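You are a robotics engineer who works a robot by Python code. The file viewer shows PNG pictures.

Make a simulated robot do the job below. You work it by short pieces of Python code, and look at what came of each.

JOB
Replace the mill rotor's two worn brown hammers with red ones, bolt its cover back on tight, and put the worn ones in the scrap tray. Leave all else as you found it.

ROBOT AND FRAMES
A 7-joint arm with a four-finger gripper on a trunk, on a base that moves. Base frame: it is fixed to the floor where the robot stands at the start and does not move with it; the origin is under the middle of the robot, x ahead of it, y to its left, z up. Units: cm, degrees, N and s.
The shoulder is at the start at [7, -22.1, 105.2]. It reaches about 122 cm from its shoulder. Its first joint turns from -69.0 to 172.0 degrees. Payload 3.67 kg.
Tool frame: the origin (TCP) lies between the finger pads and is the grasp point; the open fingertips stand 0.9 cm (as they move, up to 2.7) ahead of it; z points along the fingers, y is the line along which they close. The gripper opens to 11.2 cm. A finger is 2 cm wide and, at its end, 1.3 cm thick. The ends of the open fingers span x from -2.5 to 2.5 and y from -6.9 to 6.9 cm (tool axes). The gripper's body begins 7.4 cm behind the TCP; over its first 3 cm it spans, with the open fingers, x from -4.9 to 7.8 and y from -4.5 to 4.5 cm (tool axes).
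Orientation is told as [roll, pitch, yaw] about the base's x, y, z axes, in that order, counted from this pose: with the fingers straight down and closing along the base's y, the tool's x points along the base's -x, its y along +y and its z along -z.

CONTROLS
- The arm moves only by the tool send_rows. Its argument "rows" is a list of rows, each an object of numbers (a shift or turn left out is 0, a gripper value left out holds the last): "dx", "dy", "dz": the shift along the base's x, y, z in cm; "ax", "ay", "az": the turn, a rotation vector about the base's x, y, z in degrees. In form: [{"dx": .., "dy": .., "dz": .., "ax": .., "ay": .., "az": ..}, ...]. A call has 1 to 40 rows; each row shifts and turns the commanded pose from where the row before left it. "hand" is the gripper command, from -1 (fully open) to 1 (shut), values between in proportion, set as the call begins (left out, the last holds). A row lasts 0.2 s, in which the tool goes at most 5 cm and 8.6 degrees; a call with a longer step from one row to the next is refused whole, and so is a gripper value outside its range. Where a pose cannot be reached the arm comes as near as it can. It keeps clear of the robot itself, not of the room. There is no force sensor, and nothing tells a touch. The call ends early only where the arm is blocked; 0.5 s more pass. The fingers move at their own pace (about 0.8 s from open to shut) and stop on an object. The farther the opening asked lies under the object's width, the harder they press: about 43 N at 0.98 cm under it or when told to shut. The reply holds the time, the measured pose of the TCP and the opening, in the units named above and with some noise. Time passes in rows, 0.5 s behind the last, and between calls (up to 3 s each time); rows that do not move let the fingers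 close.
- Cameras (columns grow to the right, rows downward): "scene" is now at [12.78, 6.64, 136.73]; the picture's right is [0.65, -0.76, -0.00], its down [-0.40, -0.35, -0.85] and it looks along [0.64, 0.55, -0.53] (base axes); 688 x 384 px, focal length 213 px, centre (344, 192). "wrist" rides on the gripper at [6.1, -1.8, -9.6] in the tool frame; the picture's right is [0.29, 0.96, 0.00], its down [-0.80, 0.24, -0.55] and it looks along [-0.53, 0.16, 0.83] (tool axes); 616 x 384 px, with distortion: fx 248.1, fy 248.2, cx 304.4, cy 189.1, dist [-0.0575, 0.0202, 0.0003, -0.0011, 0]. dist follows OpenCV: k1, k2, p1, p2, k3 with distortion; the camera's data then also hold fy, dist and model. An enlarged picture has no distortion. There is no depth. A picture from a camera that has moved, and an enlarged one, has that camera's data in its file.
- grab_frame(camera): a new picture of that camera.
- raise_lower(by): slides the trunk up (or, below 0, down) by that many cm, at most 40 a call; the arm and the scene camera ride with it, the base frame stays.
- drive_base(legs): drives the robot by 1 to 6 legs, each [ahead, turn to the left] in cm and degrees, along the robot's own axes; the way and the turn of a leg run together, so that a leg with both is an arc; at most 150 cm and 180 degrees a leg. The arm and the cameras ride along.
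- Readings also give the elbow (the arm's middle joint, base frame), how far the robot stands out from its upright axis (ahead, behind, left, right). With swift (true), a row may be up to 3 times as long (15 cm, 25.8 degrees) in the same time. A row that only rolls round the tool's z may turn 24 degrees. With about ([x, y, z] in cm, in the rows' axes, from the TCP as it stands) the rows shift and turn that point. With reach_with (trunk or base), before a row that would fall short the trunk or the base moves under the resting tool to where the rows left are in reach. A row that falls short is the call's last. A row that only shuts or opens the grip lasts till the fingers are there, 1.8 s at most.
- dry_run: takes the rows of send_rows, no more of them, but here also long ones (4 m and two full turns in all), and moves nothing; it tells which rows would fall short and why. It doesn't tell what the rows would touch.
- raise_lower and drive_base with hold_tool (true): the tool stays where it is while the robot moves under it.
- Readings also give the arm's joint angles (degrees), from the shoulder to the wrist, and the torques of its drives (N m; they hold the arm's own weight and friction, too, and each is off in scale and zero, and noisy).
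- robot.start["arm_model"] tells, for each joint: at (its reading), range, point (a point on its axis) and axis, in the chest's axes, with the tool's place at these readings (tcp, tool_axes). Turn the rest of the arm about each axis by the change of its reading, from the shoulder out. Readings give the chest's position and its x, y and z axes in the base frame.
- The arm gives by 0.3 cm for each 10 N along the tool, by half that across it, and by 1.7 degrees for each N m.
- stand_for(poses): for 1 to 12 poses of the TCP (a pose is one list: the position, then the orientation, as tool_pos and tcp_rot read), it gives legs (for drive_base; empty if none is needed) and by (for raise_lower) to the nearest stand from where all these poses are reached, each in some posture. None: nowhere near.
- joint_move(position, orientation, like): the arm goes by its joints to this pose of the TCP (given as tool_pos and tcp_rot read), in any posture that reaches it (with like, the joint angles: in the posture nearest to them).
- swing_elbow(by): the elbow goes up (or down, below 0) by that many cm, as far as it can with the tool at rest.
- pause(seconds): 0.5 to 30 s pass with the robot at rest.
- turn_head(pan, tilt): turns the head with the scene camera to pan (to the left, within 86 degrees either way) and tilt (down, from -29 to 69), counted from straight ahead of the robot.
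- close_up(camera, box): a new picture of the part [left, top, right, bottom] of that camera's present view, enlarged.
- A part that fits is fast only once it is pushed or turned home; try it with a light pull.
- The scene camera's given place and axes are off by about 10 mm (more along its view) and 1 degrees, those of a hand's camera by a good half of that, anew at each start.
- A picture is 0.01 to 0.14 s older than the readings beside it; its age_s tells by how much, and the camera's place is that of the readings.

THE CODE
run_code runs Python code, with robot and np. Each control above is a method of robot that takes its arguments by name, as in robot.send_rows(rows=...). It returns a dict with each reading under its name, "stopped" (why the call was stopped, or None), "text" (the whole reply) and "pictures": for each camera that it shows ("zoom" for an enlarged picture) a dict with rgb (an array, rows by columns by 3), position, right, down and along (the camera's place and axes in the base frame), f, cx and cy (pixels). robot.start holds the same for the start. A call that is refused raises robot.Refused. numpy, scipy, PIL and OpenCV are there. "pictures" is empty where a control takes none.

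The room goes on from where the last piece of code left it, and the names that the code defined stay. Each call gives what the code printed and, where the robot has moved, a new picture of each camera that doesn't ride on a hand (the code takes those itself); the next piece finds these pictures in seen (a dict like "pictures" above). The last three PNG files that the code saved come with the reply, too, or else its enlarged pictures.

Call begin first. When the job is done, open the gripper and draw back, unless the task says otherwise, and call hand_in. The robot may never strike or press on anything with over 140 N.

Request:
begin()

```text
The code runs in /workdir/runs/start0.
clock: 0.0
tool_pos: [66.85, -30.41, 116.75]
tcp_rot: [0.0, 0.0, 0.0]
grip_width: 11.19
joint angles: [167.5, 3.0, -6.4, 101.2, -1.7, -66.0, -6.2]
joint torques: [27.71, -1.44, -1.86, -10.9, -0.06, -0.13, -0.34]
elbow: [21.79, -25.11, 155.19]
trunk travel left (down, up): [-50.0, 34.0]
robot x, y, heading: [0.18, 0.16, 0.0]
stands out: [72.2, 28.0, 30.0, 38.2]
chest position: [0.11, -0.03, 105.31]
chest axes: [[1.0, 0.0, -0.0001], [0.0, 1.0, 0.0003], [0.0001, -0.0003, 1.0]]
head pan, tilt: [40.7, 32.1]
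at 0 s; pictures: scene
```

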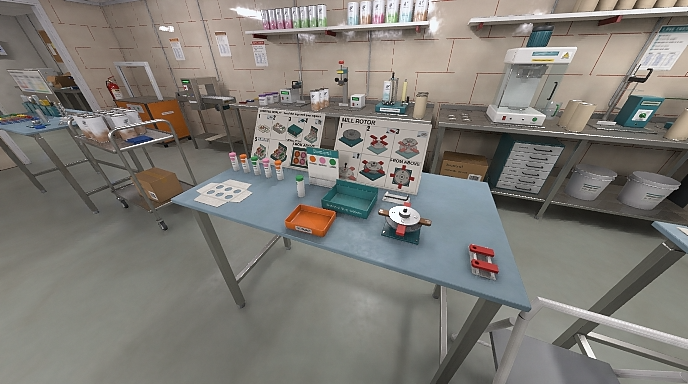

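```python
from PIL import Image
import json
def save(p,name): Image.fromarray(p['rgb']).save(name)
print({k:v for k,v in robot.start.items() if k not in('pictures','text')})
r=robot.close_up(camera='scene',box=[320,110,440,200]); save(r['pictures']['zoom'],'a.png')
r=robot.close_up(camera='scene',box=[360,180,450,250]); save(r['pictures']['zoom'],'b.png')
r=robot.close_up(camera='scene',box=[270,160,510,300]); save(r['pictures']['zoom'],'c.png')
print({k:(v if k!='rgb' else v.shape) for k,v in r['pictures']['zoom'].items()})
```

```text
{'stopped': None, 'clock': 0.0, 'tool_pos': [66.85, -30.41, 116.75], 'tcp_rot': [0.0, 0.0, 0.0], 'grip_width': 11.19, 'joint angles': [167.5, 3.0, -6.4, 101.2, -1.7, -66.0, -6.2], 'joint torques': [27.71, -1.44, -1.86, -10.9, -0.06, -0.13, -0.34], 'elbow': [21.79, -25.11, 155.19], 'trunk travel left (down, up)': [-50.0, 34.0], 'robot x, y, heading': [0.18, 0.16, 0.0], 'stands out': [72.2, 28.0, 30.0, 38.2], 'chest position': [0.11, -0.03, 105.31], 'chest axes': [[1.0, 0.0, -0.0001], [0.0, 1.0, 0.0003], [0.0001, -0.0003, 1.0]], 'head pan, tilt': [40.7, 32.1], 'arm_model': {'at': [167.53, 3.02, -6.38, 101.22, -1.72, -66.03, -6.19], 'range': [[-66.0, 170.0], [-23.0, 147.0], [-147.0, 147.0], [2.0, 144.0], [-164.0, 164.0], [-115.0, 115.0], [-172.0, 172.0]], 'point': [[6.99, -13.58, 0.01], [6.99, -22.11, 0.02], [10.35, -22.93, 15.23], [21.74, -25.25, 49.92], [37.16, -27.03, 47.02], [66.81, -30.25, 33.78], [66.82, -30.26, 28.28]], 'axis': [[0.0, -1.0, 0.0003], [0.9764, -0.0001, -0.2158], [0.2155, -0.0524, 0.9751], [0.1199, 0.9924, 0.0268], [0.9086, -0.0988, -0.4058], [-0.1078, -0.9942, 0.0006], [0.0004, -0.0007, -1.0]], 'slides': [False, False, False, False, False, False, False], 'tcp': [66.82, -30.27, 11.63], 'tool_axes': [[-1.0, 0.0001, -0.0004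], [0.0001, 1.0, -0.0007], [0.0004, -0.0007, -1.0]]}}
{'position': array([ 12.78,   6.64, 136.73]), 'right': array([ 6.523e-01, -7.580e-01, -3.000e-04]), 'down': array([-0.4026, -0.3461, -0.8474]), 'along': array([ 0.6422,  0.5529, -0.531 ]), 'f': 583.6, 'cx': 217.8, 'cy': 87.8, 'age_s': 0.036, 'rgb': (384, 688, 3)}
at 0 s; pictures: a.png, b.png, c.png
```

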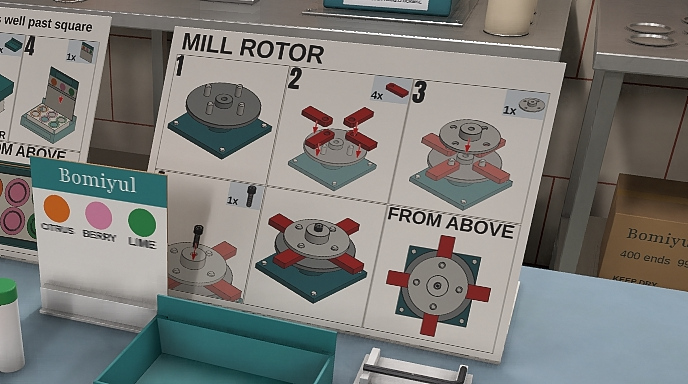

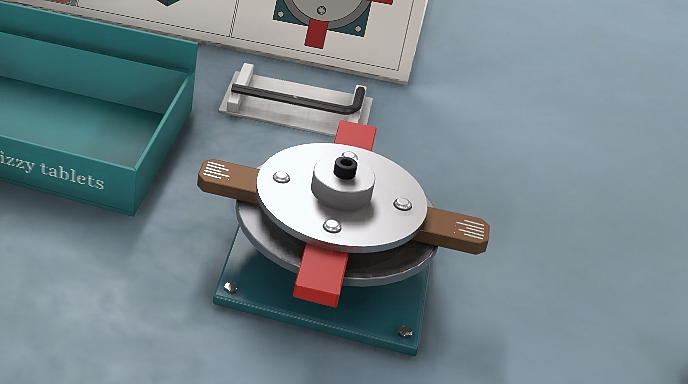

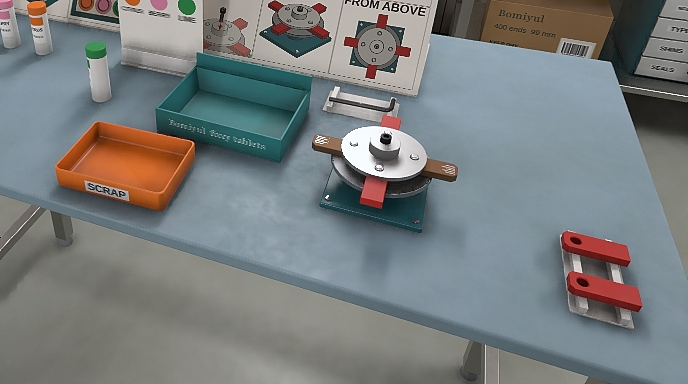

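```python
r=robot.close_up(camera='scene',box=[375,185,435,235]); save(r['pictures']['zoom'],'a.png')
r=robot.close_up(camera='scene',box=[455,235,515,285]); save(r['pictures']['zoom'],'b.png')
r=robot.grab_frame(camera='wrist'); save(r['pictures']['wrist'],'c.png')
print({k:(v if k!='rgb' else v.shape) for k,v in r['pictures']['wrist'].items()})
print(r['text'])
```

```text
{'position': array([ 60.8 , -32.11, 126.24]), 'right': array([-2.876e-01,  9.578e-01, -8.000e-04]), 'down': array([0.7976, 0.2398, 0.5536]), 'along': array([ 0.5304,  0.1585, -0.8328]), 'f': 248.1, 'cx': 304.4, 'cy': 189.1, 'fy': 248.2, 'dist': array([-0.0575,  0.0202,  0.0003, -0.0011,  0.    ]), 'model': 'radial', 'age_s': 0.03, 'rgb': (384, 616, 3)}
taken
at 0 s; pictures: a.png, b.png, c.png
```

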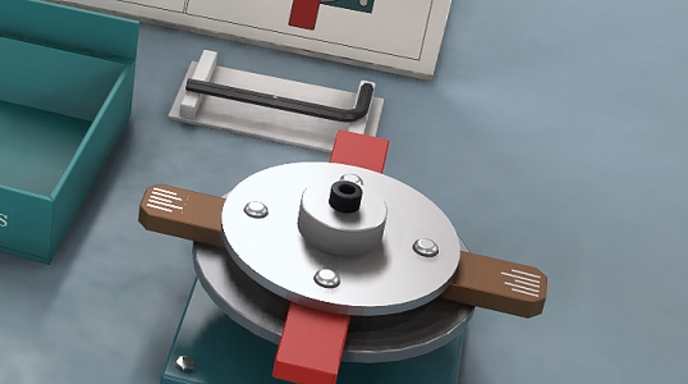

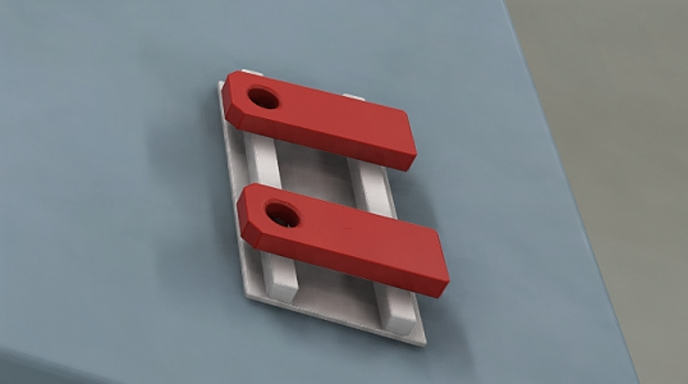

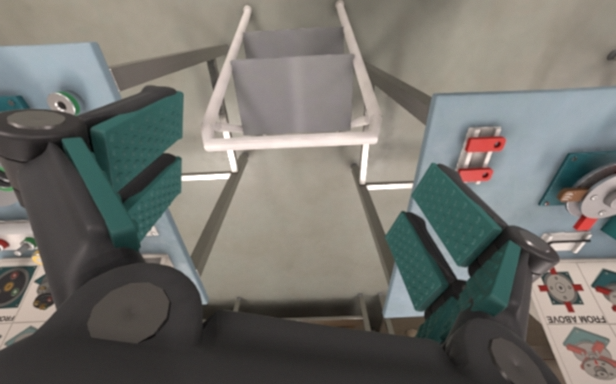

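```python
import cv2
from scipy.spatial.transform import Rotation as Rot
def ray(p,u,v):
    if 'dist' in p and p['dist'] is not None:
        K=np.array([[p['f'],0,p['cx']],[0,p.get('fy',p['f']),p['cy']],[0,0,1]])
        x,y=cv2.undistortPoints(np.array([[[u,v]]],float),K,np.array(p['dist'],float))[0,0]
    else:
        x,y=(u-p['cx'])/p['f'],(v-p['cy'])/p['f']
    d=np.array(p['along'])+x*np.array(p['right'])+y*np.array(p['down'])
    return np.array(p['position'],float),d/np.linalg.norm(d)
def onz(p,u,v,z):
    o,d=ray(p,u,v); return o+d*(z-o[2])/d[2]
def tri(obs):
    A=np.zeros((3,3));b=np.zeros(3);R=[]
    for p,u,v in obs:
        o,d=ray(p,u,v);M=np.eye(3)-np.outer(d,d);A+=M;b+=M@o;R.append((o,M))
    X=np.linalg.solve(A,b)
    return X,[round(float(np.linalg.norm(M@(X-o))),3) for o,M in R]
def proj(p,X):
    X=np.atleast_2d(np.array(X,float))-p['position']
    c=np.stack([X@p['right'],X@p['down'],X@p['along']],1)
    if 'dist' in p and p['dist'] is not None:
        K=np.array([[p['f'],0,p['cx']],[0,p.get('fy',p['f']),p['cy']],[0,0,1]])
        return cv2.projectPoints(c,np.zeros(3),np.zeros(3),K,np.array(p['dist'],float))[0][:,0]
    return np.stack([p['cx']+p['f']*c[:,0]/c[:,2],p['cy']+p['f']*c[:,1]/c[:,2]],1)
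np.set_printoptions(precision=2,suppress=True,linewidth=150)
S0=robot.start['pictures']['scene']; W0=r['pictures']['wrist']
print(tri([(S0,475.5,248.3),(W0,488,175)]))
print(tri([(S0,477.3,263),(W0,497,144)]))
print(tri([(S0,530,309),(W0,435,95)]))
ims=[]
for pan,tilt in [(0,45),(-50,45),(70,50)]:
    q=robot.turn_head(pan=pan,tilt=tilt)
    q=robot.grab_frame(camera='scene'); ims.append(q['pictures']['scene'])
for i,p in enumerate(ims): save(p,'abc'[i]+'.png')
robot.turn_head(pan=25,tilt=40)
```

```text
(array([72.41,  6.11, 88.58]), [0.153, 0.153])
(array([67.14,  4.22, 88.06]), [0.357, 0.357])
(array([63.59, -9.04, 85.24]), [0.347, 0.347])
at 7 s; pictures: scene, a.png, b.png, c.png
```

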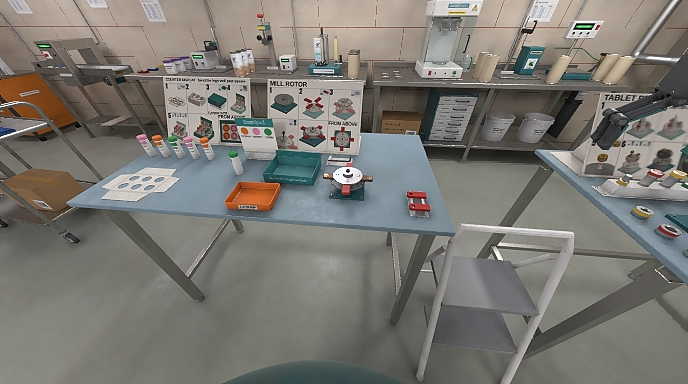

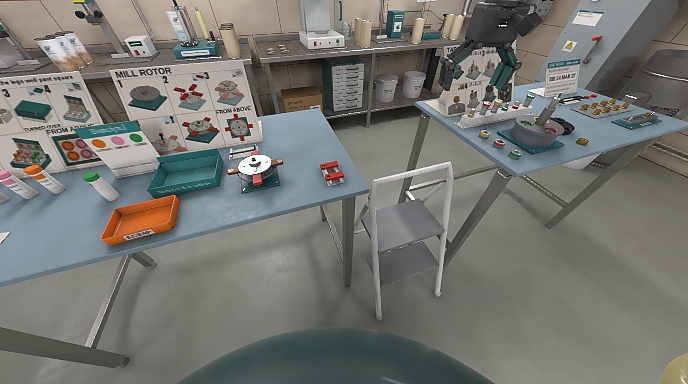

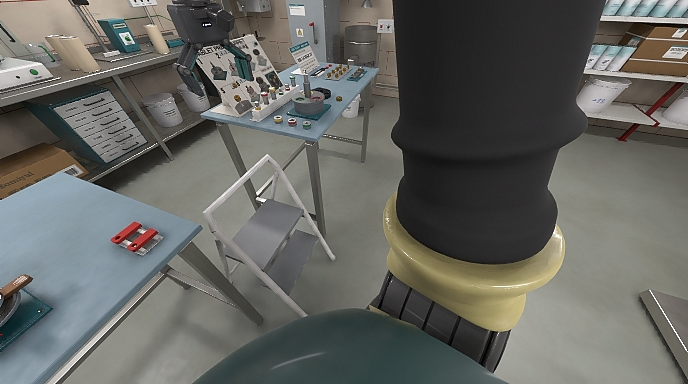

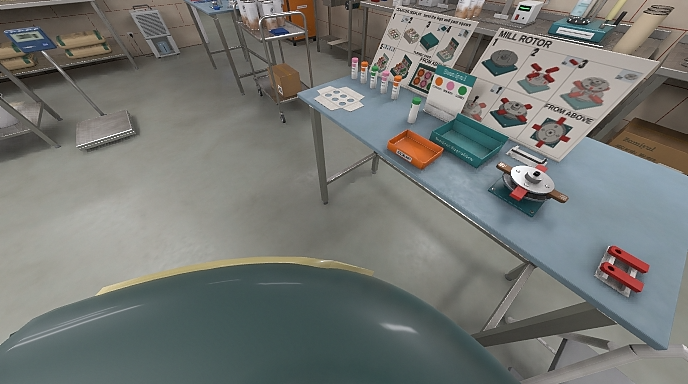

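```python
for n,(u,v,z) in dict(FL=(172,200,85.5),FR=(530,309,85.5),BR=(487,182,85.5),bolt=(405,209,95),key=(396,196,87.5),scrap=(311,219,86),sp1=(482,250,88),sp2=(484,265,88),board_r=(416,195,85.5),board_top=(432,122,115),teal_fr=(373,219,85.5)).items():
    print(n,onz(S0,u,v,z))
p=ims[0]
print(tri([(S0,405.2,209.3),(W0,611,199)]))
for uv in [(372,180),(451,163)]: print(onz(p,*uv,85))
for uv in [(379,320),(439,295),(347,287),(125,363)]: print(onz(p,*uv,0))
print(robot.start['text'])
```

```text
FL [ 21.87 111.59  85.5 ]
FR [63.69 -8.77 85.5 ]
BR [127.41  12.87  85.5 ]
bolt [68.33 28.1  95.  ]
key [84.24 39.15 87.5 ]
scrap [51.71 56.42 86.  ]
sp1 [73.87  4.53 88.  ]
sp2 [68.11  2.82 88.  ]
board_r [93.65 34.14 85.5 ]
board_top [102.7   37.06 115.  ]
teal_fr [67.34 39.19 85.5 ]
(array([69.48, 28.19, 92.69]), [1.193, 1.193])
[69.6  -9.85 85.  ]
[ 79.25 -40.84  85.  ]
[ 47.61 -19.57   0.  ]
[ 60.86 -57.27   0.  ]
[65.64 -1.91  0.  ]
[ 28.94 108.56   0.  ]
clock: 0.0
tool_pos: [66.85, -30.41, 116.75]
tcp_rot: [0.0, 0.0, 0.0]
grip_width: 11.19
joint angles: [167.5, 3.0, -6.4, 101.2, -1.7, -66.0, -6.2]
joint torques: [27.71, -1.44, -1.86, -10.9, -0.06, -0.13, -0.34]
elbow: [21.79, -25.11, 155.19]
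trunk travel left (down, up): [-50.0, 34.0]
robot x, y, heading: [0.18, 0.16, 0.0]
stands out: [72.2, 28.0, 30.0, 38.2]
chest position: [0.11, -0.03, 105.31]
chest axes: [[1.0, 0.0, -0.0001], [0.0, 1.0, 0.0003], [0.0001, -0.0003, 1.0]]
head pan, tilt: [40.7, 32.1]
at 7 s; pictures: none, as the robot has not moved
```

```python
def show(q,keys=('stopped','clock','tool_pos','tcp_rot','grip_width','joint angles','joint torques')):
    print({k:q.get(k) for k in keys})
q=robot.send_rows(rows=[dict(dx=-4,dz=3)]*3); show(q)
q=robot.drive_base(legs=[[0,70],[19,0],[0,-51]]); print(q['text'])
q=robot.turn_head(pan=-5,tilt=42)
```

```text
{'stopped': None, 'clock': 11.5, 'tool_pos': [54.61, -30.14, 125.86], 'tcp_rot': [0.0, 0.0, 0.0], 'grip_width': 11.19, 'joint angles': [158.3, 53.6, 55.7, 108.2, -48.1, -102.5, 47.3], 'joint torques': [22.73, -15.78, 10.42, -8.06, -0.01, -0.26, -0.27]}
clock: 18.5
tool_pos: [67.75, 6.7, 125.79]
tcp_rot: [0.1, 0.0, 18.6]
grip_width: 11.19
joint angles: [158.4, 53.5, 55.5, 108.2, -48.1, -102.3, 47.2]
joint torques: [23.39, -16.04, 10.94, -8.05, -0.07, -0.36, -0.19]
elbow: [46.41, -34.36, 135.48]
trunk travel left (down, up): [-49.9, 34.1]
robot x, y, heading: [6.75, 17.85, 18.5]
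stands out: [60.8, 28.0, 30.0, 71.8]
chest position: [6.49, 17.64, 105.08]
chest axes: [[0.948, 0.3182, -0.0002], [-0.3182, 0.948, 0.0003], [0.0003, -0.0003, 1.0]]
head pan, tilt: [25.1, 40.1]
at 20 s; pictures: scene
```

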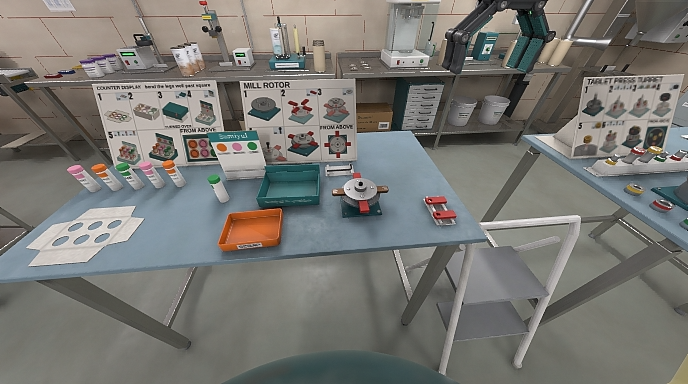

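```python
R0=np.diag([-1.,1,-1])
def RM(rpy): return Rot.from_euler('xyz',rpy,degrees=True).as_matrix()@R0
def RPY(R): return Rot.from_matrix(R@R0).as_euler('xyz',degrees=True)
last={}
def state():
    q=robot.grab_frame(camera='wrist'); return q
def rd(q):
    if 'tool_pos' in q: last.update({k:v for k,v in q.items() if k!='pictures'})
    return q
def cur(): return np.array(last['tool_pos'],float),RM(last['tcp_rot'])
def mkrows(dp,rv,step=4.0,astep=8.0,n=None):
    if n is None: n=int(max(1,np.ceil(np.linalg.norm(dp)/step),np.ceil(np.linalg.norm(rv)/astep)))
    return [dict(dx=float(dp[0]/n),dy=float(dp[1]/n),dz=float(dp[2]/n),ax=float(rv[0]/n),ay=float(rv[1]/n),az=float(rv[2]/n))]*n
def send(rows,**kw):
    q=None
    for i in range(0,len(rows),40):
        q=rd(robot.send_rows(rows=rows[i:i+40],**kw))
        if q['stopped']: print('STOPPED',q['stopped']); break
    return q
def rel(dp=(0,0,0),rv=(0,0,0),step=4.0,astep=8.0,**kw):
    return send(mkrows(np.array(dp,float),np.array(rv,float),step,astep),**kw)
def goto(pos=None,R=None,step=4.0,astep=8.0,**kw):
    p,Rc=cur()
    if R is not None and np.shape(R)==(3,): R=RM(R)
    dp=np.zeros(3) if pos is None else np.array(pos,float)-p
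    rv=np.zeros(3) if R is None else Rot.from_matrix(R@Rc.T).as_rotvec(degrees=True)
    return rel(dp,rv,step,astep,**kw)
def W(): return robot.grab_frame(camera='wrist')['pictures']['wrist']
def Z(cam,box): return robot.close_up(camera=cam,box=[float(b) for b in box])['pictures']['zoom']
rd(q)
S1=seen['scene']
print(tri([(S0,405.2,209.3),(S1,357.5,181)]))
zs=Z('scene',[320,155,410,225]); save(zs,'a.png')
q=goto([68,28,112],[0,0,19]); show(q)
w1=W(); save(w1,'b.png')
```

```text
(array([73.85, 30.08, 90.92]), [0.126, 0.126])
{'stopped': None, 'clock': 21.9, 'tool_pos': [68.0, 27.95, 112.19], 'tcp_rot': [0.1, 0.1, 19.1], 'grip_width': 11.19, 'joint angles': [144.3, 34.9, 56.9, 110.4, -48.7, -80.5, 58.3], 'joint torques': [33.79, -5.28, 9.98, -8.53, -0.1, -0.3, -0.19]}
at 22 s; pictures: scene, a.png, b.png
```

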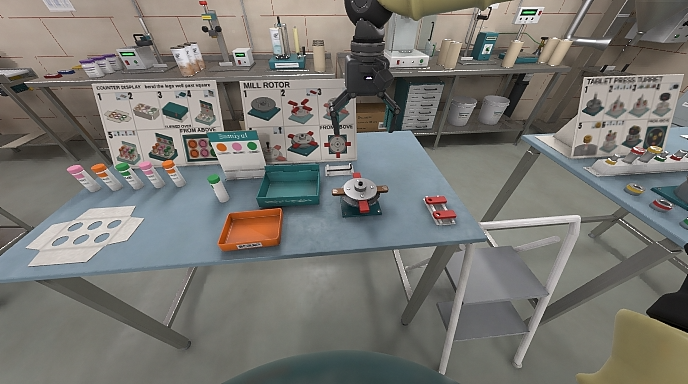

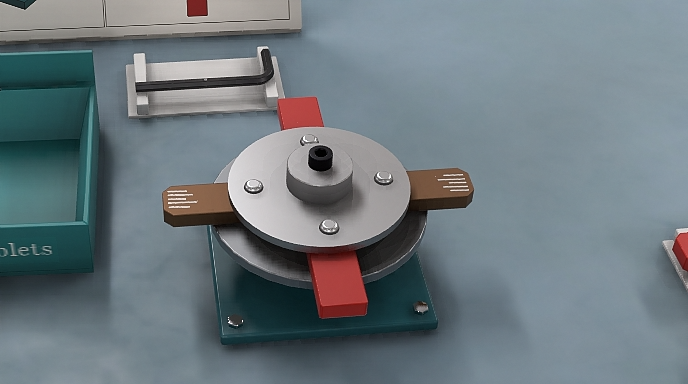

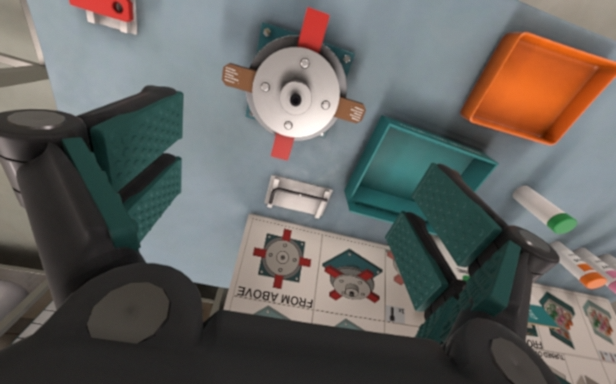

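```python
views=[]
def snap(box=None,name=None):
    p=Z('wrist',box) if box is not None else W()
    p['tp'],p['tR']=cur()
    if name: save(p,name)
    return p
za=snap([200,0,390,170],'a.png'); zb=snap([250,165,350,230],'b.png')
print({k:v for k,v in za.items() if k!='rgb'}, za['rgb'].shape)
print({k:v for k,v in w1.items() if k!='rgb'})
print(robot.grab_frame(camera='wrist').keys())
```

```text
{'position': array([ 62.86,  24.28, 121.66]), 'right': array([-0.59,  0.81,  0.  ]), 'down': array([0.68, 0.49, 0.55]), 'along': array([ 0.45,  0.33, -0.83]), 'f': 541.4, 'cx': 328.6, 'cy': 426.6, 'age_s': 0.042, 'tp': array([ 68.  ,  27.95, 112.19]), 'tR': array([[-0.94, -0.33, -0.  ],
       [-0.33,  0.94,  0.  ],
       [ 0.  ,  0.  , -1.  ]])} (385, 616, 3)
{'position': array([ 62.86,  24.28, 121.66]), 'right': array([-0.59,  0.81,  0.  ]), 'down': array([0.68, 0.49, 0.55]), 'along': array([ 0.45,  0.33, -0.83]), 'f': 248.1, 'cx': 304.4, 'cy': 189.1, 'fy': 248.2, 'dist': array([-0.06,  0.02,  0.  , -0.  ,  0.  ]), 'model': 'radial', 'age_s': 0.042}
dict_keys(['stopped', 'text', 'taken', 'pictures'])
at 22 s; pictures: a.png, b.png
```

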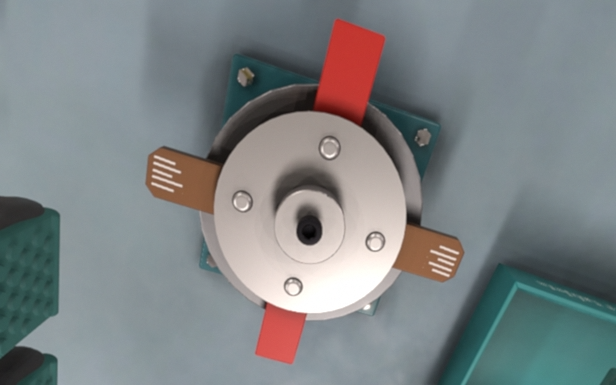

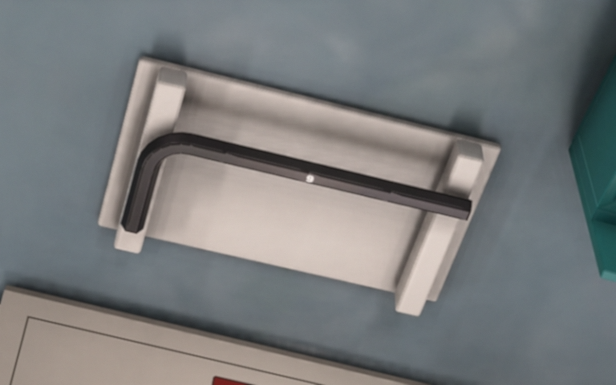

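```python
np.set_printoptions(precision=3,suppress=True,linewidth=150)
def zoom_at(X,half,cam='wrist',p=None):
    # enlarged picture around the 3D point X, half = half height in cm
    if p is None: p=robot.grab_frame(camera=cam)['pictures'][cam]
    u,v=proj(p,X)[0]; d=(np.array(X)-p['position'])@p['along']
    H,Wd=p['rgb'].shape[:2]
    h=max(half*p['f']/d,H/12); w=h*Wd/H
    h=min(h,H/2);w=min(w,Wd/2)
    u=np.clip(u,w,Wd-w); v=np.clip(v,h,H-h)
    z=Z(cam,[u-w,v-h,u+w,v+h]); z['tp'],z['tR']=cur(); return z
def tile(ps,name,cols=2):
    ims=[(p['rgb'] if isinstance(p,dict) else p) for p in ps]
    h=max(i.shape[0] for i in ims); w=max(i.shape[1] for i in ims)
    rows=(len(ims)+cols-1)//cols
    T=np.zeros((rows*h,cols*w,3),np.uint8)
    for k,i in enumerate(ims): T[(k//cols)*h:(k//cols)*h+i.shape[0],(k%cols)*w:(k%cols)*w+i.shape[1]]=i
    Image.fromarray(T).save(name)
print(tri([(za,309,231),(zs,320.5,153)]))
C=np.array([72.,29,92])
cal=[]
def look(yaw,back,z,side=0):
    c,s=np.cos(np.radians(yaw)),np.sin(np.radians(yaw))
    pos=[C[0]-back*c-side*s,C[1]-back*s+side*c,z]
    q=goto(pos,[0,0,yaw]); q=rd(robot.pause(seconds=0.5)); show(q,('tool_pos','tcp_rot','joint angles'))
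    p=zoom_at(C-[0,0,2],7); cal.append(p); return p
for a in [(19,4,103),(64,4,103),(109,4,104),(-26,4,103),(-71,4,103),(19,12,106)]: look(*a)
tile(cal[:2],'a.png');tile(cal[2:4],'b.png');tile(cal[4:6],'c.png')
```

```text
(array([68.66 , 27.838, 94.779]), [0.39, 0.39])
{'tool_pos': [68.34, 27.79, 102.96], 'tcp_rot': [0.0, 0.0, 19.0], 'joint angles': [139.8, 35.0, 53.3, 115.5, -54.8, -72.6, 61.1]}
{'tool_pos': [70.17, 25.3, 102.89], 'tcp_rot': [0.2, -0.1, 63.7], 'joint angles': [134.5, 40.7, 59.3, 115.0, -59.6, -78.3, 17.1]}
{'tool_pos': [73.19, 25.21, 104.1], 'tcp_rot': [-0.1, -0.1, 109.2], 'joint angles': [128.7, 42.3, 66.0, 110.9, -62.7, -84.0, -29.4]}
{'tool_pos': [68.49, 30.85, 103.01], 'tcp_rot': [-0.4, 0.1, -26.1], 'joint angles': [144.8, 27.0, 45.9, 113.0, -47.2, -66.2, 101.7]}
{'tool_pos': [70.64, 32.89, 102.93], 'tcp_rot': [0.0, -0.1, -70.6], 'joint angles': [148.8, 18.9, 37.5, 109.0, -38.1, -60.5, 137.7]}
{'tool_pos': [60.82, 24.95, 106.24], 'tcp_rot': [0.0, 0.0, 18.5], 'joint angles': [146.2, 38.5, 55.2, 123.9, -51.4, -74.2, 66.3]}
at 38 s; pictures: scene, a.png, b.png, c.png
```

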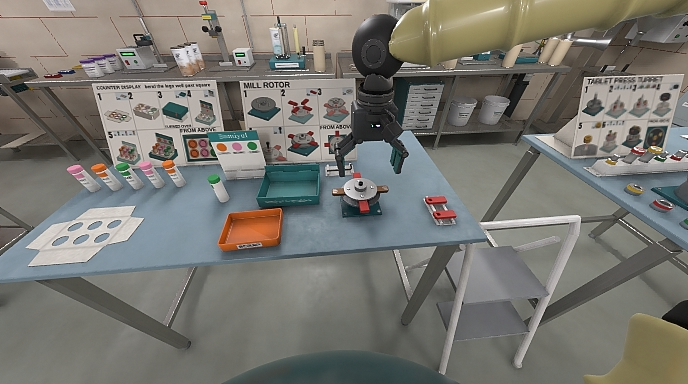

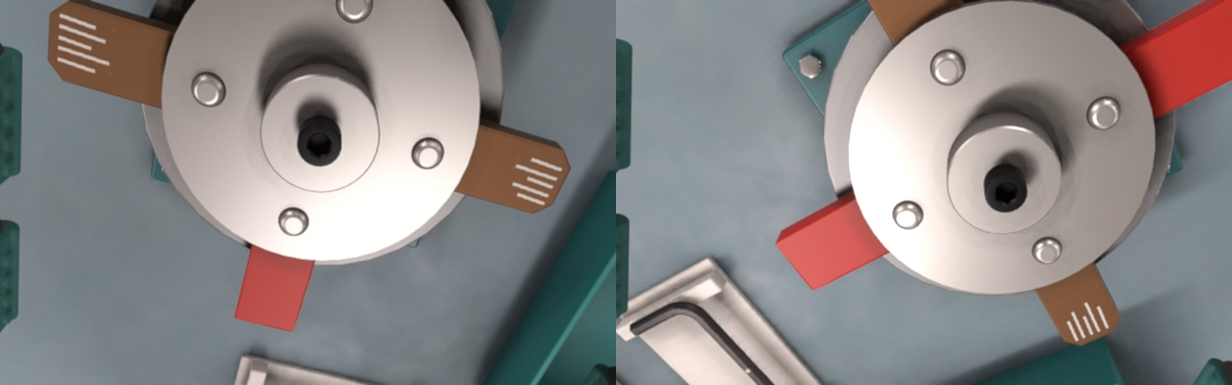

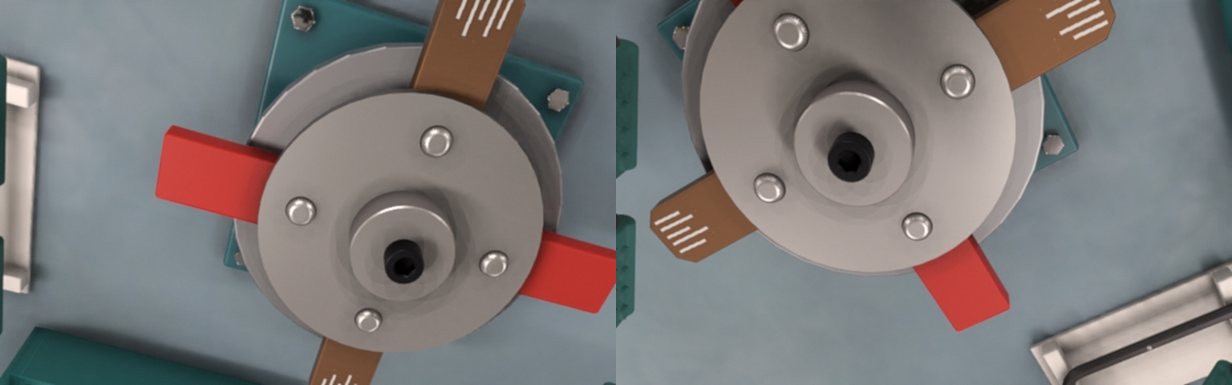

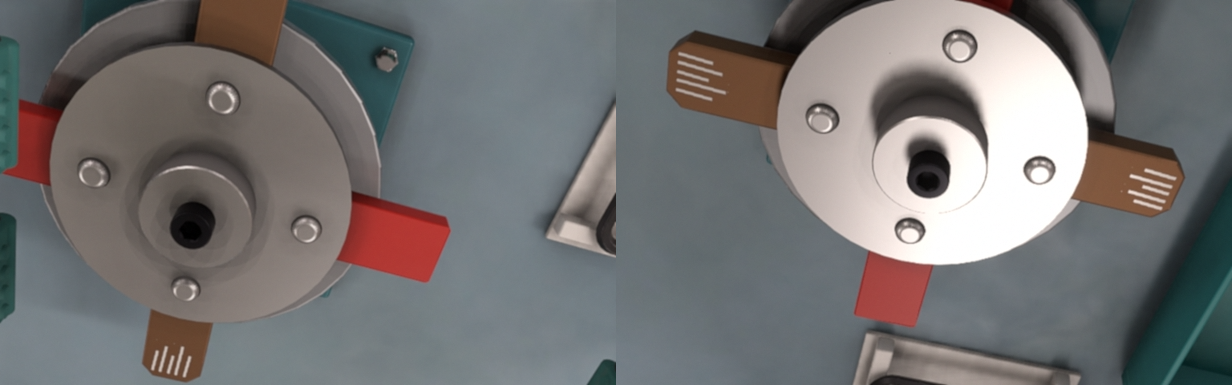

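```python
C=np.array([68.7,27.9,94.])
def Rz(a): return Rot.from_euler('z',a,degrees=True).as_matrix()
def Rax(ax,a): return Rot.from_rotvec(np.array(ax,float)/np.linalg.norm(ax)*a,degrees=True).as_matrix()
cam_t=np.array([6.1,-1.8,-9.6]); cam_a=np.array([-0.53,0.16,0.83])
def look2(rpy,dist,X=None,half=7):
    X=C if X is None else np.array(X)
    R=RM(rpy); pos=X-R@(cam_t+cam_a*dist)
    print('to',pos)
    goto(pos,R); q=rd(robot.pause(seconds=0.5)); show(q,('tool_pos','tcp_rot','joint angles'))
    p=zoom_at(X,half); return p
for rpy,d in [([0,30,19],23),([0,-20,19],27),([25,15,19],24),([-25,15,19],25)]:
    cal.append(look2(rpy,d))
tile(cal[6:8],'a.png');tile(cal[8:10],'b.png')
for p in cal: print(p['tR'].T@(p['position']-p['tp']), p['tR'].T@p['along'],p['tR'].T@p['right'])
```

```text
to [ 68.812  25.95  105.264]
{'tool_pos': [68.84, 26.03, 105.07], 'tcp_rot': [0.5, 29.9, 19.3], 'joint angles': [132.5, 32.7, 54.0, 101.0, -33.2, -94.5, 50.1]}
to [ 58.083  21.579 103.229]
{'tool_pos': [58.07, 21.39, 103.27], 'tcp_rot': [0.0, -19.6, 18.9], 'joint angles': [153.9, 43.0, 50.7, 139.7, -72.8, -63.5, 81.2]}
to [ 66.754  20.662 103.915]
{'tool_pos': [66.75, 20.67, 103.93], 'tcp_rot': [24.6, 15.0, 19.0], 'joint angles': [136.6, 52.7, 54.3, 115.9, -37.1, -72.4, 49.7]}
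to [ 63.985  29.152 106.51 ]
{'tool_pos': [63.94, 29.25, 106.41], 'tcp_rot': [-24.6, 14.9, 19.4], 'joint angles': [141.2, 19.5, 52.2, 108.3, -45.2, -95.0, 58.3]}
[ 5.924 -1.725 -9.33 ] [-0.531  0.161  0.832] [0.29  0.957 0.   ]
[ 5.896 -1.908 -9.417] [-0.531  0.159  0.832] [ 0.287  0.958 -0.001]
[ 5.89  -1.835 -9.357] [-0.531  0.16   0.832] [0.289 0.957 0.001]
[ 6.102 -1.622 -9.398] [-0.531  0.159  0.832] [0.288 0.958 0.001]
[ 6.116 -1.699 -9.571] [-0.532  0.16   0.832] [0.289 0.957 0.   ]
[ 6.004 -1.777 -9.42 ] [-0.53   0.159  0.833] [0.288 0.957 0.   ]
[ 6.04  -1.88  -9.567] [-0.531  0.16   0.832] [0.289 0.957 0.001]
[ 6.115 -1.838 -9.343] [-0.531  0.162  0.832] [ 0.29   0.957 -0.001]
[ 6.124 -1.735 -9.374] [-0.532  0.163  0.831] [ 0.289  0.957 -0.004]
[ 5.991 -1.747 -9.567] [-0.53   0.159  0.833] [ 0.288  0.958 -0.001]
at 47 s; pictures: scene, a.png, b.png
```

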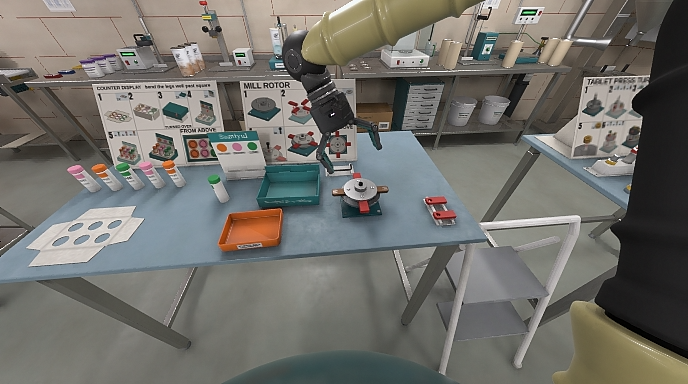

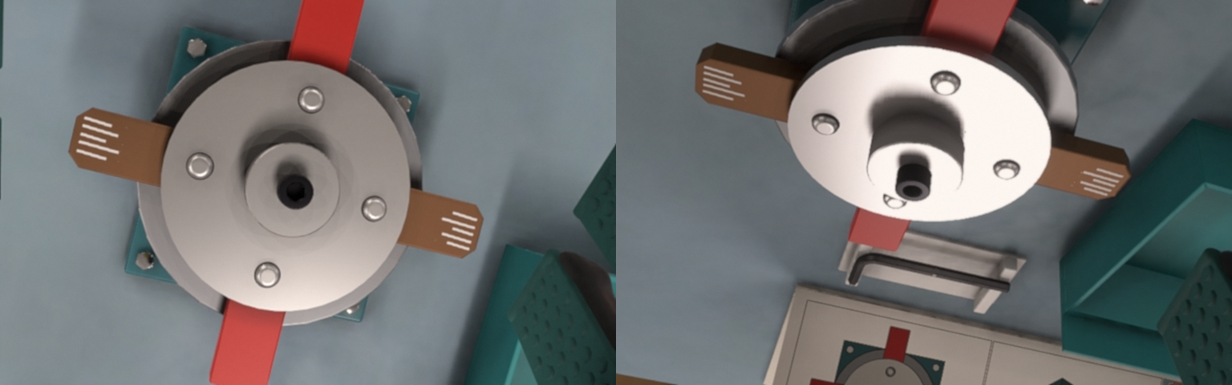

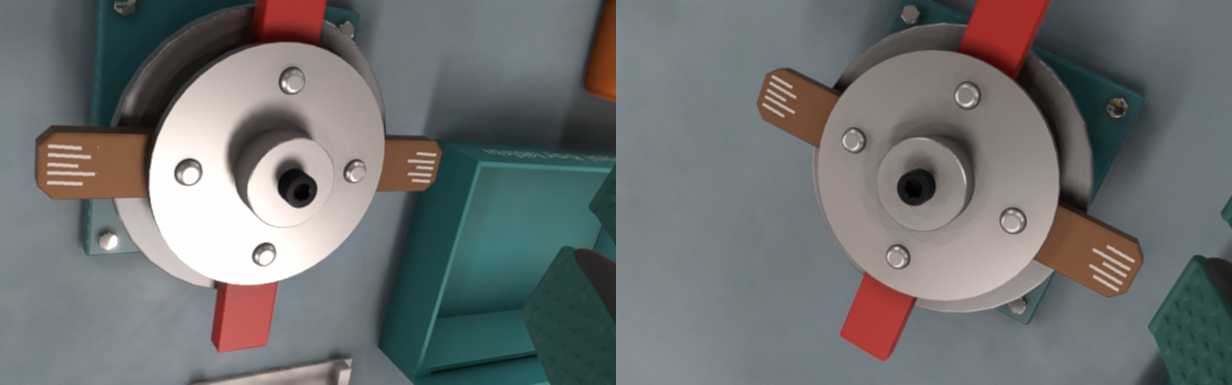

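```python
from scipy.optimize import least_squares
# order: N,R,L,F,bolt
obs={0:[None,(208,90),(428,154),(293,222),(319,145)],
1:[(488,113),(332,68),(431,251),(291,215),(390,193)],
2:[(494,264),(436,141),(368,321),(300,211),(404,265)],
3:[(174,32),(152,188),(342,82),(301,227),(234,162)],
4:[(93,173),(185,290),(223,98),(306,230),(190,231)],
5:[(344,47),(206,119),(424,171),(293,232),(312,180)],
6:[(311,100),(199,166),(374,209),(267,275),(295,193)],
7:[(329,85),(208,126),(391,171),None,(296,188)],
8:[(293,81),(188,172),(356,172),(264,255),(301,190)],
9:[(352,96),(237,140),(398,221),(282,257),(298,188)]}
def corr(p,x):
    Rc=np.stack([p['right'],p['down'],p['along']],1)
    R2=Rc@Rot.from_rotvec(x[3:6],degrees=True).as_matrix()
    o=dict(p); o['position']=p['position']+Rc@x[:3]; o['right'],o['down'],o['along']=R2.T; return o
def res(x):
    P=x[6:].reshape(-1,3); r=[]
    for k,o in obs.items():
        uv=proj(corr(cal[k],x),P)
        for j,m in enumerate(o):
            if m is not None: r+=list(uv[j]-m)
    return np.array(r)
P0=np.array([tri([(cal[k],*o[j]) for k,o in obs.items() if o[j]])[0] for j in range(5)])
s=least_squares(res,np.r_[np.zeros(6),P0.ravel()])
print(np.std(res(np.r_[np.zeros(6),P0.ravel()])),np.std(s.fun)); print(s.x[:6]); print(s.x[6:].reshape(-1,3))
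print(np.sqrt(np.diag(np.linalg.inv(s.jac.T@s.jac)))[:9]*np.std(s.fun))
print(s.fun.round(1))
for i in range(6):
    q=rd(robot.pause(seconds=0.5)); p=W(); print(q['tool_pos'],q['tcp_rot'],p['position'],p['along'],q['joint angles'],q['chest position'])
```

```text
2.28484272188748 1.6254208923897357
[ 0.023  0.358 -0.296  0.771  0.143  1.114]
[[65.292 26.463 92.017]
 [69.963 24.117 91.999]
 [67.617 31.145 92.001]
 [72.294 28.785 92.002]
 [68.817 27.611 94.066]]
[0.115 0.132 0.1   0.316 0.262 0.26  0.04  0.031 0.053]
[-0.2 -0.1  0.7 -0.   0.   0.5  0.4 -0.6  2.1  1.   2.1 -0.3  2.1  0.5  2.5  0.7  2.1 -1.5 -1.9 -0.4 -1.2 -0.8 -2.1 -0.1 -1.6 -0.7 -1.6 -1.1 -1.7
  2.  -1.8  1.8 -2.4  1.2 -2.8  1.2 -2.6  0.4  1.  -0.4  0.5 -1.5  1.  -0.3  0.2 -1.1  2.7 -1.9  1.2 -2.8  0.2 -1.9  1.2 -2.1  0.8 -1.7  0.7 -2.2
  2.  -1.7  2.4 -1.5  2.3 -1.6  2.  -1.2  2.3 -3.1  1.1  1.   0.7  1.2  0.   1.1  0.5  4.1 -2.7  1.5 -1.8  2.1 -2.9  1.3 -1.8  2.1 -2.2  3.  -1.4
  0.3 -0.4  1.5 -0.8  0.9 -1.   1.3 -0.9  1.4]
[63.93, 29.27, 106.41] [-24.6, 14.9, 19.3] [ 59.96  30.41 117.07] [ 0.35  -0.091 -0.932] [141.2, 19.5, 52.2, 108.3, -45.2, -95.0, 58.3] [6.33, 17.75, 105.03]
[63.93, 29.27, 106.42] [-24.6, 14.9, 19.3] [ 59.96  30.41 117.07] [ 0.35  -0.091 -0.932] [141.2, 19.5, 52.2, 108.3, -45.2, -95.0, 58.3] [6.32, 17.76, 105.03]
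[63.93, 29.27, 106.41] [-24.6, 14.9, 19.3] [ 59.96  30.41 117.07] [ 0.35  -0.091 -0.932] [141.2, 19.5, 52.2, 108.3, -45.2, -95.0, 58.3] [6.33, 17.75, 105.03]
[63.93, 29.27, 106.41] [-24.6, 14.9, 19.3] [ 59.96  30.41 117.07] [ 0.35  -0.091 -0.932] [141.2, 19.5, 52.2, 108.3, -45.2, -95.0, 58.3] [6.33, 17.75, 105.03]
[63.93, 29.27, 106.41] [-24.6, 14.9, 19.3] [ 59.96  30.41 117.07] [ 0.35  -0.091 -0.932] [141.2, 19.5, 52.2, 108.3, -45.2, -95.0, 58.3] [6.33, 17.75, 105.03]
[63.93, 29.27, 106.41] [-24.6, 14.9, 19.3] [ 59.96  30.41 117.07] [ 0.35  -0.091 -0.932] [141.2, 19.5, 52.2, 108.3, -45.2, -95.0, 58.3] [6.33, 17.75, 105.03]
at 50 s; pictures: scene
```

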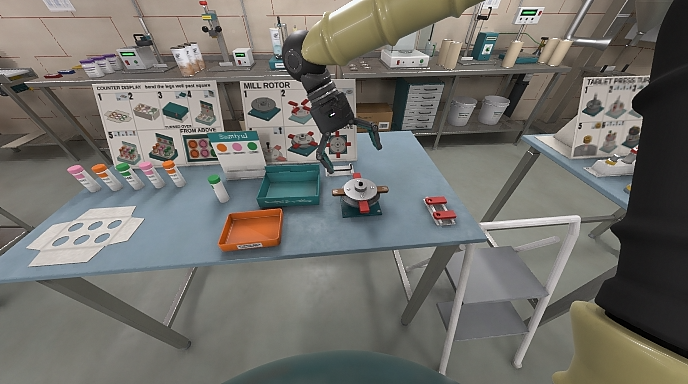

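```python
Tc=np.mean([p['tR'].T@(p['position']-p['tp']) for p in cal],0)
Rc0=Rot.from_matrix([p['tR'].T@np.stack([p['right'],p['down'],p['along']],1) for p in cal]).mean().as_matrix()
print(Tc,Rc0)
def fromtool(p):
    o=dict(p); o['position']=p['tp']+p['tR']@Tc; o['right'],o['down'],o['along']=(p['tR']@Rc0).T; return o
cal2=[fromtool(p) for p in cal]
def res2(x):
    P=x[6:].reshape(-1,3); r=[]
    for k,o in obs.items():
        uv=proj(corr(cal2[k],x),P)
        for j,m in enumerate(o):
            if m is not None: r+=list(uv[j]-m)
    return np.array(r)
s2=least_squares(res2,s.x); print(np.std(s2.fun),s2.x[:6]);print(s2.x[6:].reshape(-1,3)); print(s2.fun.round(1))
print([ (p['f'],p['age_s']) for p in cal])
```

```text
[ 6.02  -1.777 -9.434] [[ 0.289 -0.797 -0.531]
 [ 0.957  0.24   0.16 ]
 [-0.    -0.555  0.832]]
1.167158151176454 [ 0.025  0.293  0.062  0.763 -0.001  1.165]
[[65.338 26.413 92.064]
 [69.926 24.098 92.039]
 [67.628 31.012 92.053]
 [72.226 28.69  92.011]
 [68.8   27.54  94.079]]
[ 0.3 -0.2  0.6 -0.6  0.6 -0.5  0.7 -1.2 -0.6  1.1 -0.8 -0.7 -0.4  0.5 -0.2  0.1 -0.8 -1.5 -1.3  0.6 -0.5  0.8 -0.9  0.8 -0.3  0.4 -0.6  0.3  0.2
 -0.4 -0.2 -0.2 -0.5 -1.  -0.9 -1.1 -0.7 -2.  -0.1  2.2  0.1  1.5  0.5  2.   0.5  1.1  2.   1.  -0.5 -2.4 -1.  -1.9 -0.5 -2.1 -0.3 -2.5 -0.7 -2.2
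 -0.7 -1.1 -1.  -0.5  0.2 -0.5 -0.9  0.2 -0.6 -2.   1.3 -1.1  1.3 -0.9  0.3 -0.9  1.   1.9  1.4  0.5  2.   0.8  1.   0.8  1.5  1.   1.7  1.9 -0.8
  1.5  0.1  2.3 -0.3  2.3 -0.2  2.2 -0.4  2.7]
[(643.8, 0.023), (648.6, 0.028), (671.3, 0.05), (651.1, 0.028), (655.8, 0.05), (845.8, 0.042), (611.0, 0.03), (726.2, 0.046), (641.0, 0.041), (669.3, 0.046)]
at 50 s; pictures: none, as the robot has not moved
```

```python
XC=s2.x[:6].copy()
def K(p): return corr(fromtool(p),XC)
def WZ(X,half):
    p=W(); p['tp'],p['tR']=cur(); p=K(p)
    return K(zoom_at(X,half,'wrist',p))
def WF():
    p=W(); p['tp'],p['tR']=cur(); return K(p)
def circ(c,r,z,n=72):
    a=np.linspace(0,2*np.pi,n); return np.stack([c[0]+r*np.cos(a),c[1]+r*np.sin(a),np.full(n,z)],1)
def draw(p,curves,scale=2,gamma=1.0,dots=True):
    im=p['rgb']
    if gamma!=1: im=(255*(im/255.)**gamma).astype(np.uint8)
    im=cv2.resize(im,None,fx=scale,fy=scale,interpolation=cv2.INTER_CUBIC)
    cols=[(0,255,0),(255,255,0),(0,255,255),(255,0,255),(255,128,0),(0,0,255)]
    for k,c in enumerate(curves):
        uv=(proj(p,c)+0.5)*scale-0.5
        if dots:
            for a in uv: cv2.circle(im,(int(round(a[0])),int(round(a[1]))),1,cols[k%6],-1)
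        else: cv2.polylines(im,[np.round(uv*16).astype(np.int32)],False,cols[k%6],1,cv2.LINE_AA,4)
    return im
def ortho(p,c,z,half,yaw=0,px=700,gamma=1.0,grid=1.0):
    # view from above; picture up = direction yaw, picture left = yaw+90
    t=(np.arange(px)+0.5)/px*2*half-half
    U,V=np.meshgrid(t,t); f=np.array([np.cos(np.radians(yaw)),np.sin(np.radians(yaw))]); l=np.array([-f[1],f[0]])
    XY=np.array(c[:2])+(-V[...,None])*f+(-U[...,None])*l
    uv=proj(p,np.c_[XY.reshape(-1,2),np.full(px*px,z)]).reshape(px,px,2).astype(np.float32)
    im=cv2.remap(p['rgb'],uv[...,0],uv[...,1],cv2.INTER_CUBIC)
    if gamma!=1: im=(255*(im/255.)**gamma).astype(np.uint8)
    if grid:
        ov=im.copy()
        for g in np.arange(-int(half/grid),int(half/grid)+1)*grid:
            k=int(round((g+half)/2/half*px)); col=(255,255,0) if abs(g)<1e-6 else (0,255,0)
            cv2.line(ov,(k,0),(k,px),col,1); cv2.line(ov,(0,k),(px,k),col,1)
        im=cv2.addWeighted(im,0.7,ov,0.3,0)
    return im
calK=[K(p) for p in cal]
C=np.array([68.78,27.55,94.1]); YR=18.35
p=look2([0,30,19],15,half=1.5); pb=WZ(C,1.5)
Image.fromarray(draw(pb,[circ(C,0.65,94.1)],2,0.5)).save('a.png')
Image.fromarray(draw(calK[7],[circ(C,0.65,94.1),circ(C,1.8,93.3),circ(C,5.3,91.6),circ(C,1.8,91.6)],2,0.7)).save('b.png')
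Image.fromarray(ortho(calK[6],C,91.0,11,YR,880)).save('c.png')
```

```text
to [68.808 26.925 97.493]
{'tool_pos': [68.99, 26.82, 97.45], 'tcp_rot': [-0.2, 29.8, 19.1], 'joint angles': [128.4, 31.3, 51.5, 103.0, -36.6, -88.2, 49.9]}
at 52 s; pictures: scene, a.png, b.png, c.png
```

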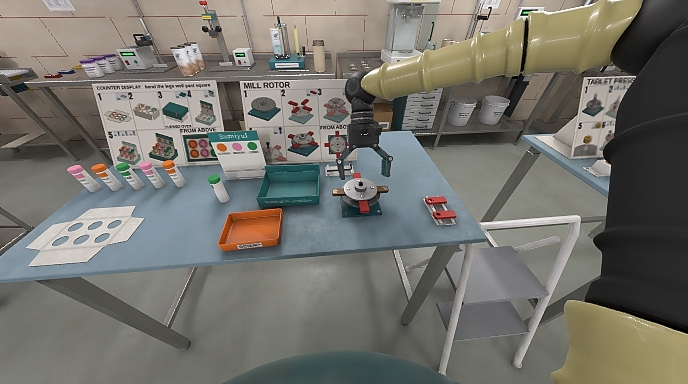

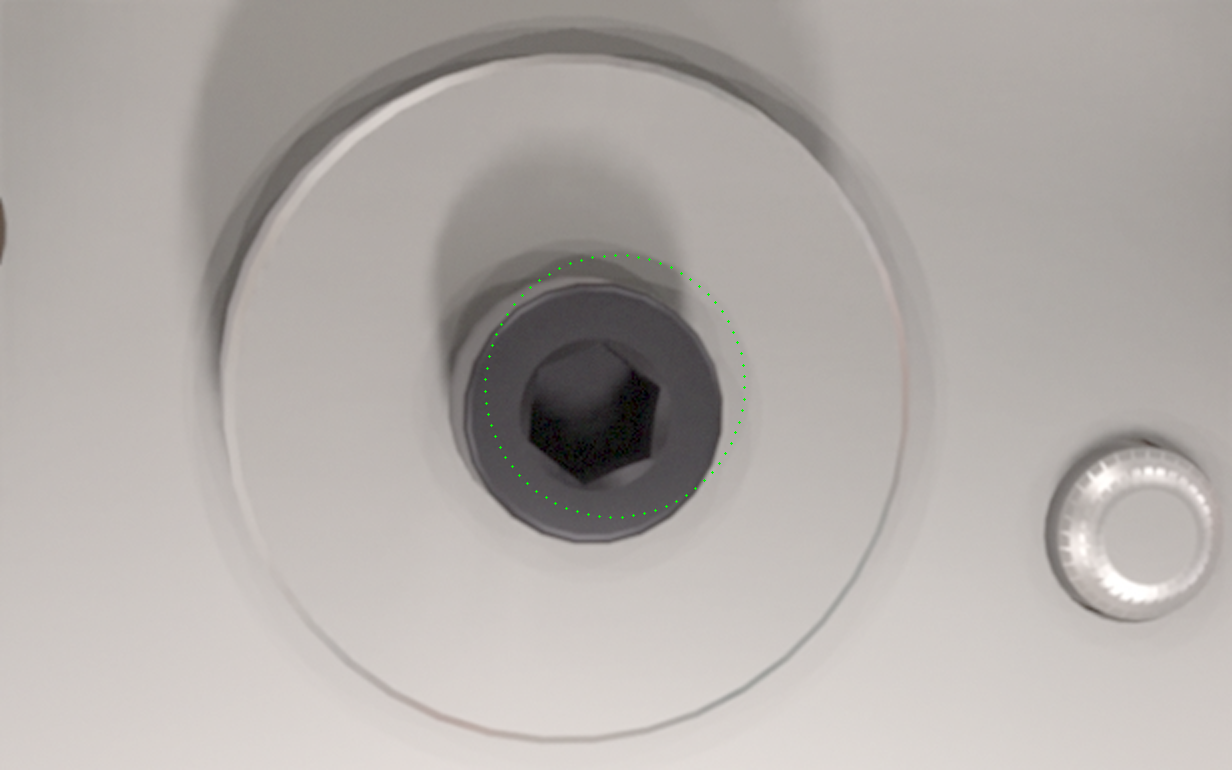

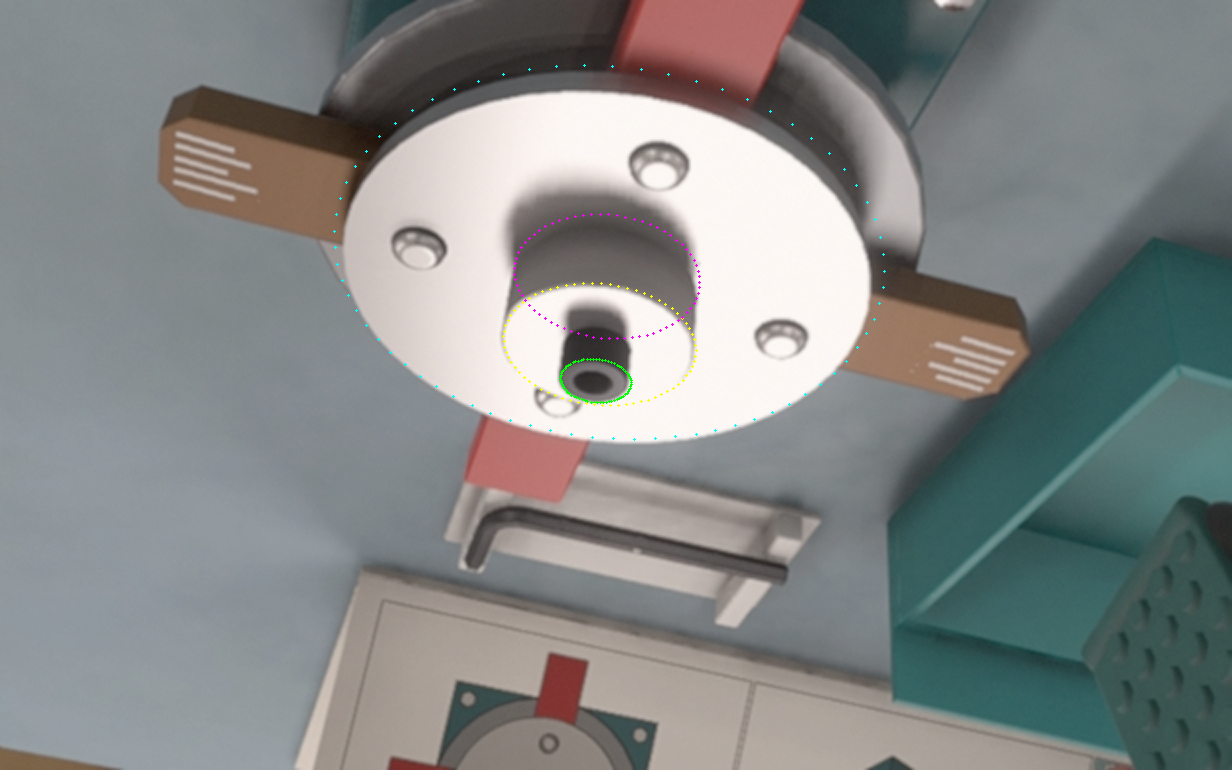

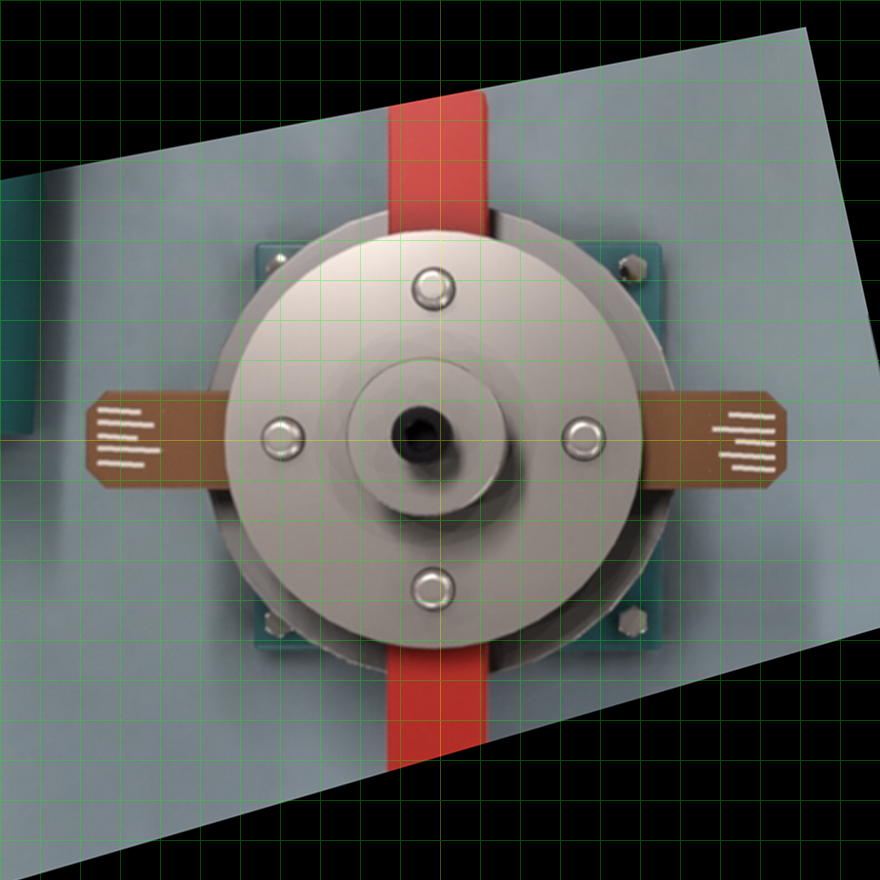

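```python
XP=s.x[:6].copy()
u,v=594/2,412/2
print('tool based',onz(pb,u,v,94.1))
print('pic based',onz(corr(p,XP),u,v,94.1), p['cx'],pb['cx'],p['cy'],pb['cy'])
for uv in [(605,342),(660,390),(650,457),(585,485),(530,443)]:
    X=onz(pb,uv[0]/2,uv[1]/2,94.1)-onz(pb,u,v,94.1); print(np.hypot(X[0],X[1]),np.degrees(np.arctan2(X[1],X[0]))%60)
rel([0,0,8]); q=goto([62,22,106],[0,0,YR])
q=rd(robot.send_rows(rows=[{}]*4,hand=1)); show(q)
w=WF(); save(w,'a.png')
sz=zoom_at(np.array(q['tool_pos'])+[0,0,3],9,'scene'); save(sz,'b.png')
q=goto(None,[0,0,YR+90]); show(q)
sz2=zoom_at(np.array(q['tool_pos'])+[0,0,3],9,'scene'); save(sz2,'c.png')
```

```text
tool based [68.946 27.531 94.1  ]
pic based [69.046 27.672 94.1  ] 297.7 289.8 200.8 210.0
0.35108426309427115 23.6666649463414
0.348184055550173 20.464918414472976
0.3617931954324215 23.80432374556389
0.3653831376485113 25.590075723062448
0.3534997553340064 27.878062872500216
{'stopped': None, 'clock': 55.5, 'tool_pos': [62.17, 21.97, 105.99], 'tcp_rot': [0.0, 0.2, 18.5], 'grip_width': 0.0, 'joint angles': [147.9, 41.3, 52.1, 124.4, -52.0, -74.8, 63.4], 'joint torques': [27.77, -7.7, 9.57, -7.41, -0.03, -0.27, -0.27]}
{'stopped': None, 'clock': 58.3, 'tool_pos': [62.16, 22.0, 105.97], 'tcp_rot': [-0.1, -0.4, 108.1], 'grip_width': 0.0, 'joint angles': [135.7, 46.6, 67.0, 124.5, -58.4, -83.5, -19.7], 'joint torques': [29.88, -6.66, 10.83, -6.87, -0.06, -0.13, -0.17]}
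at 58 s; pictures: scene, a.png, b.png, c.png
```

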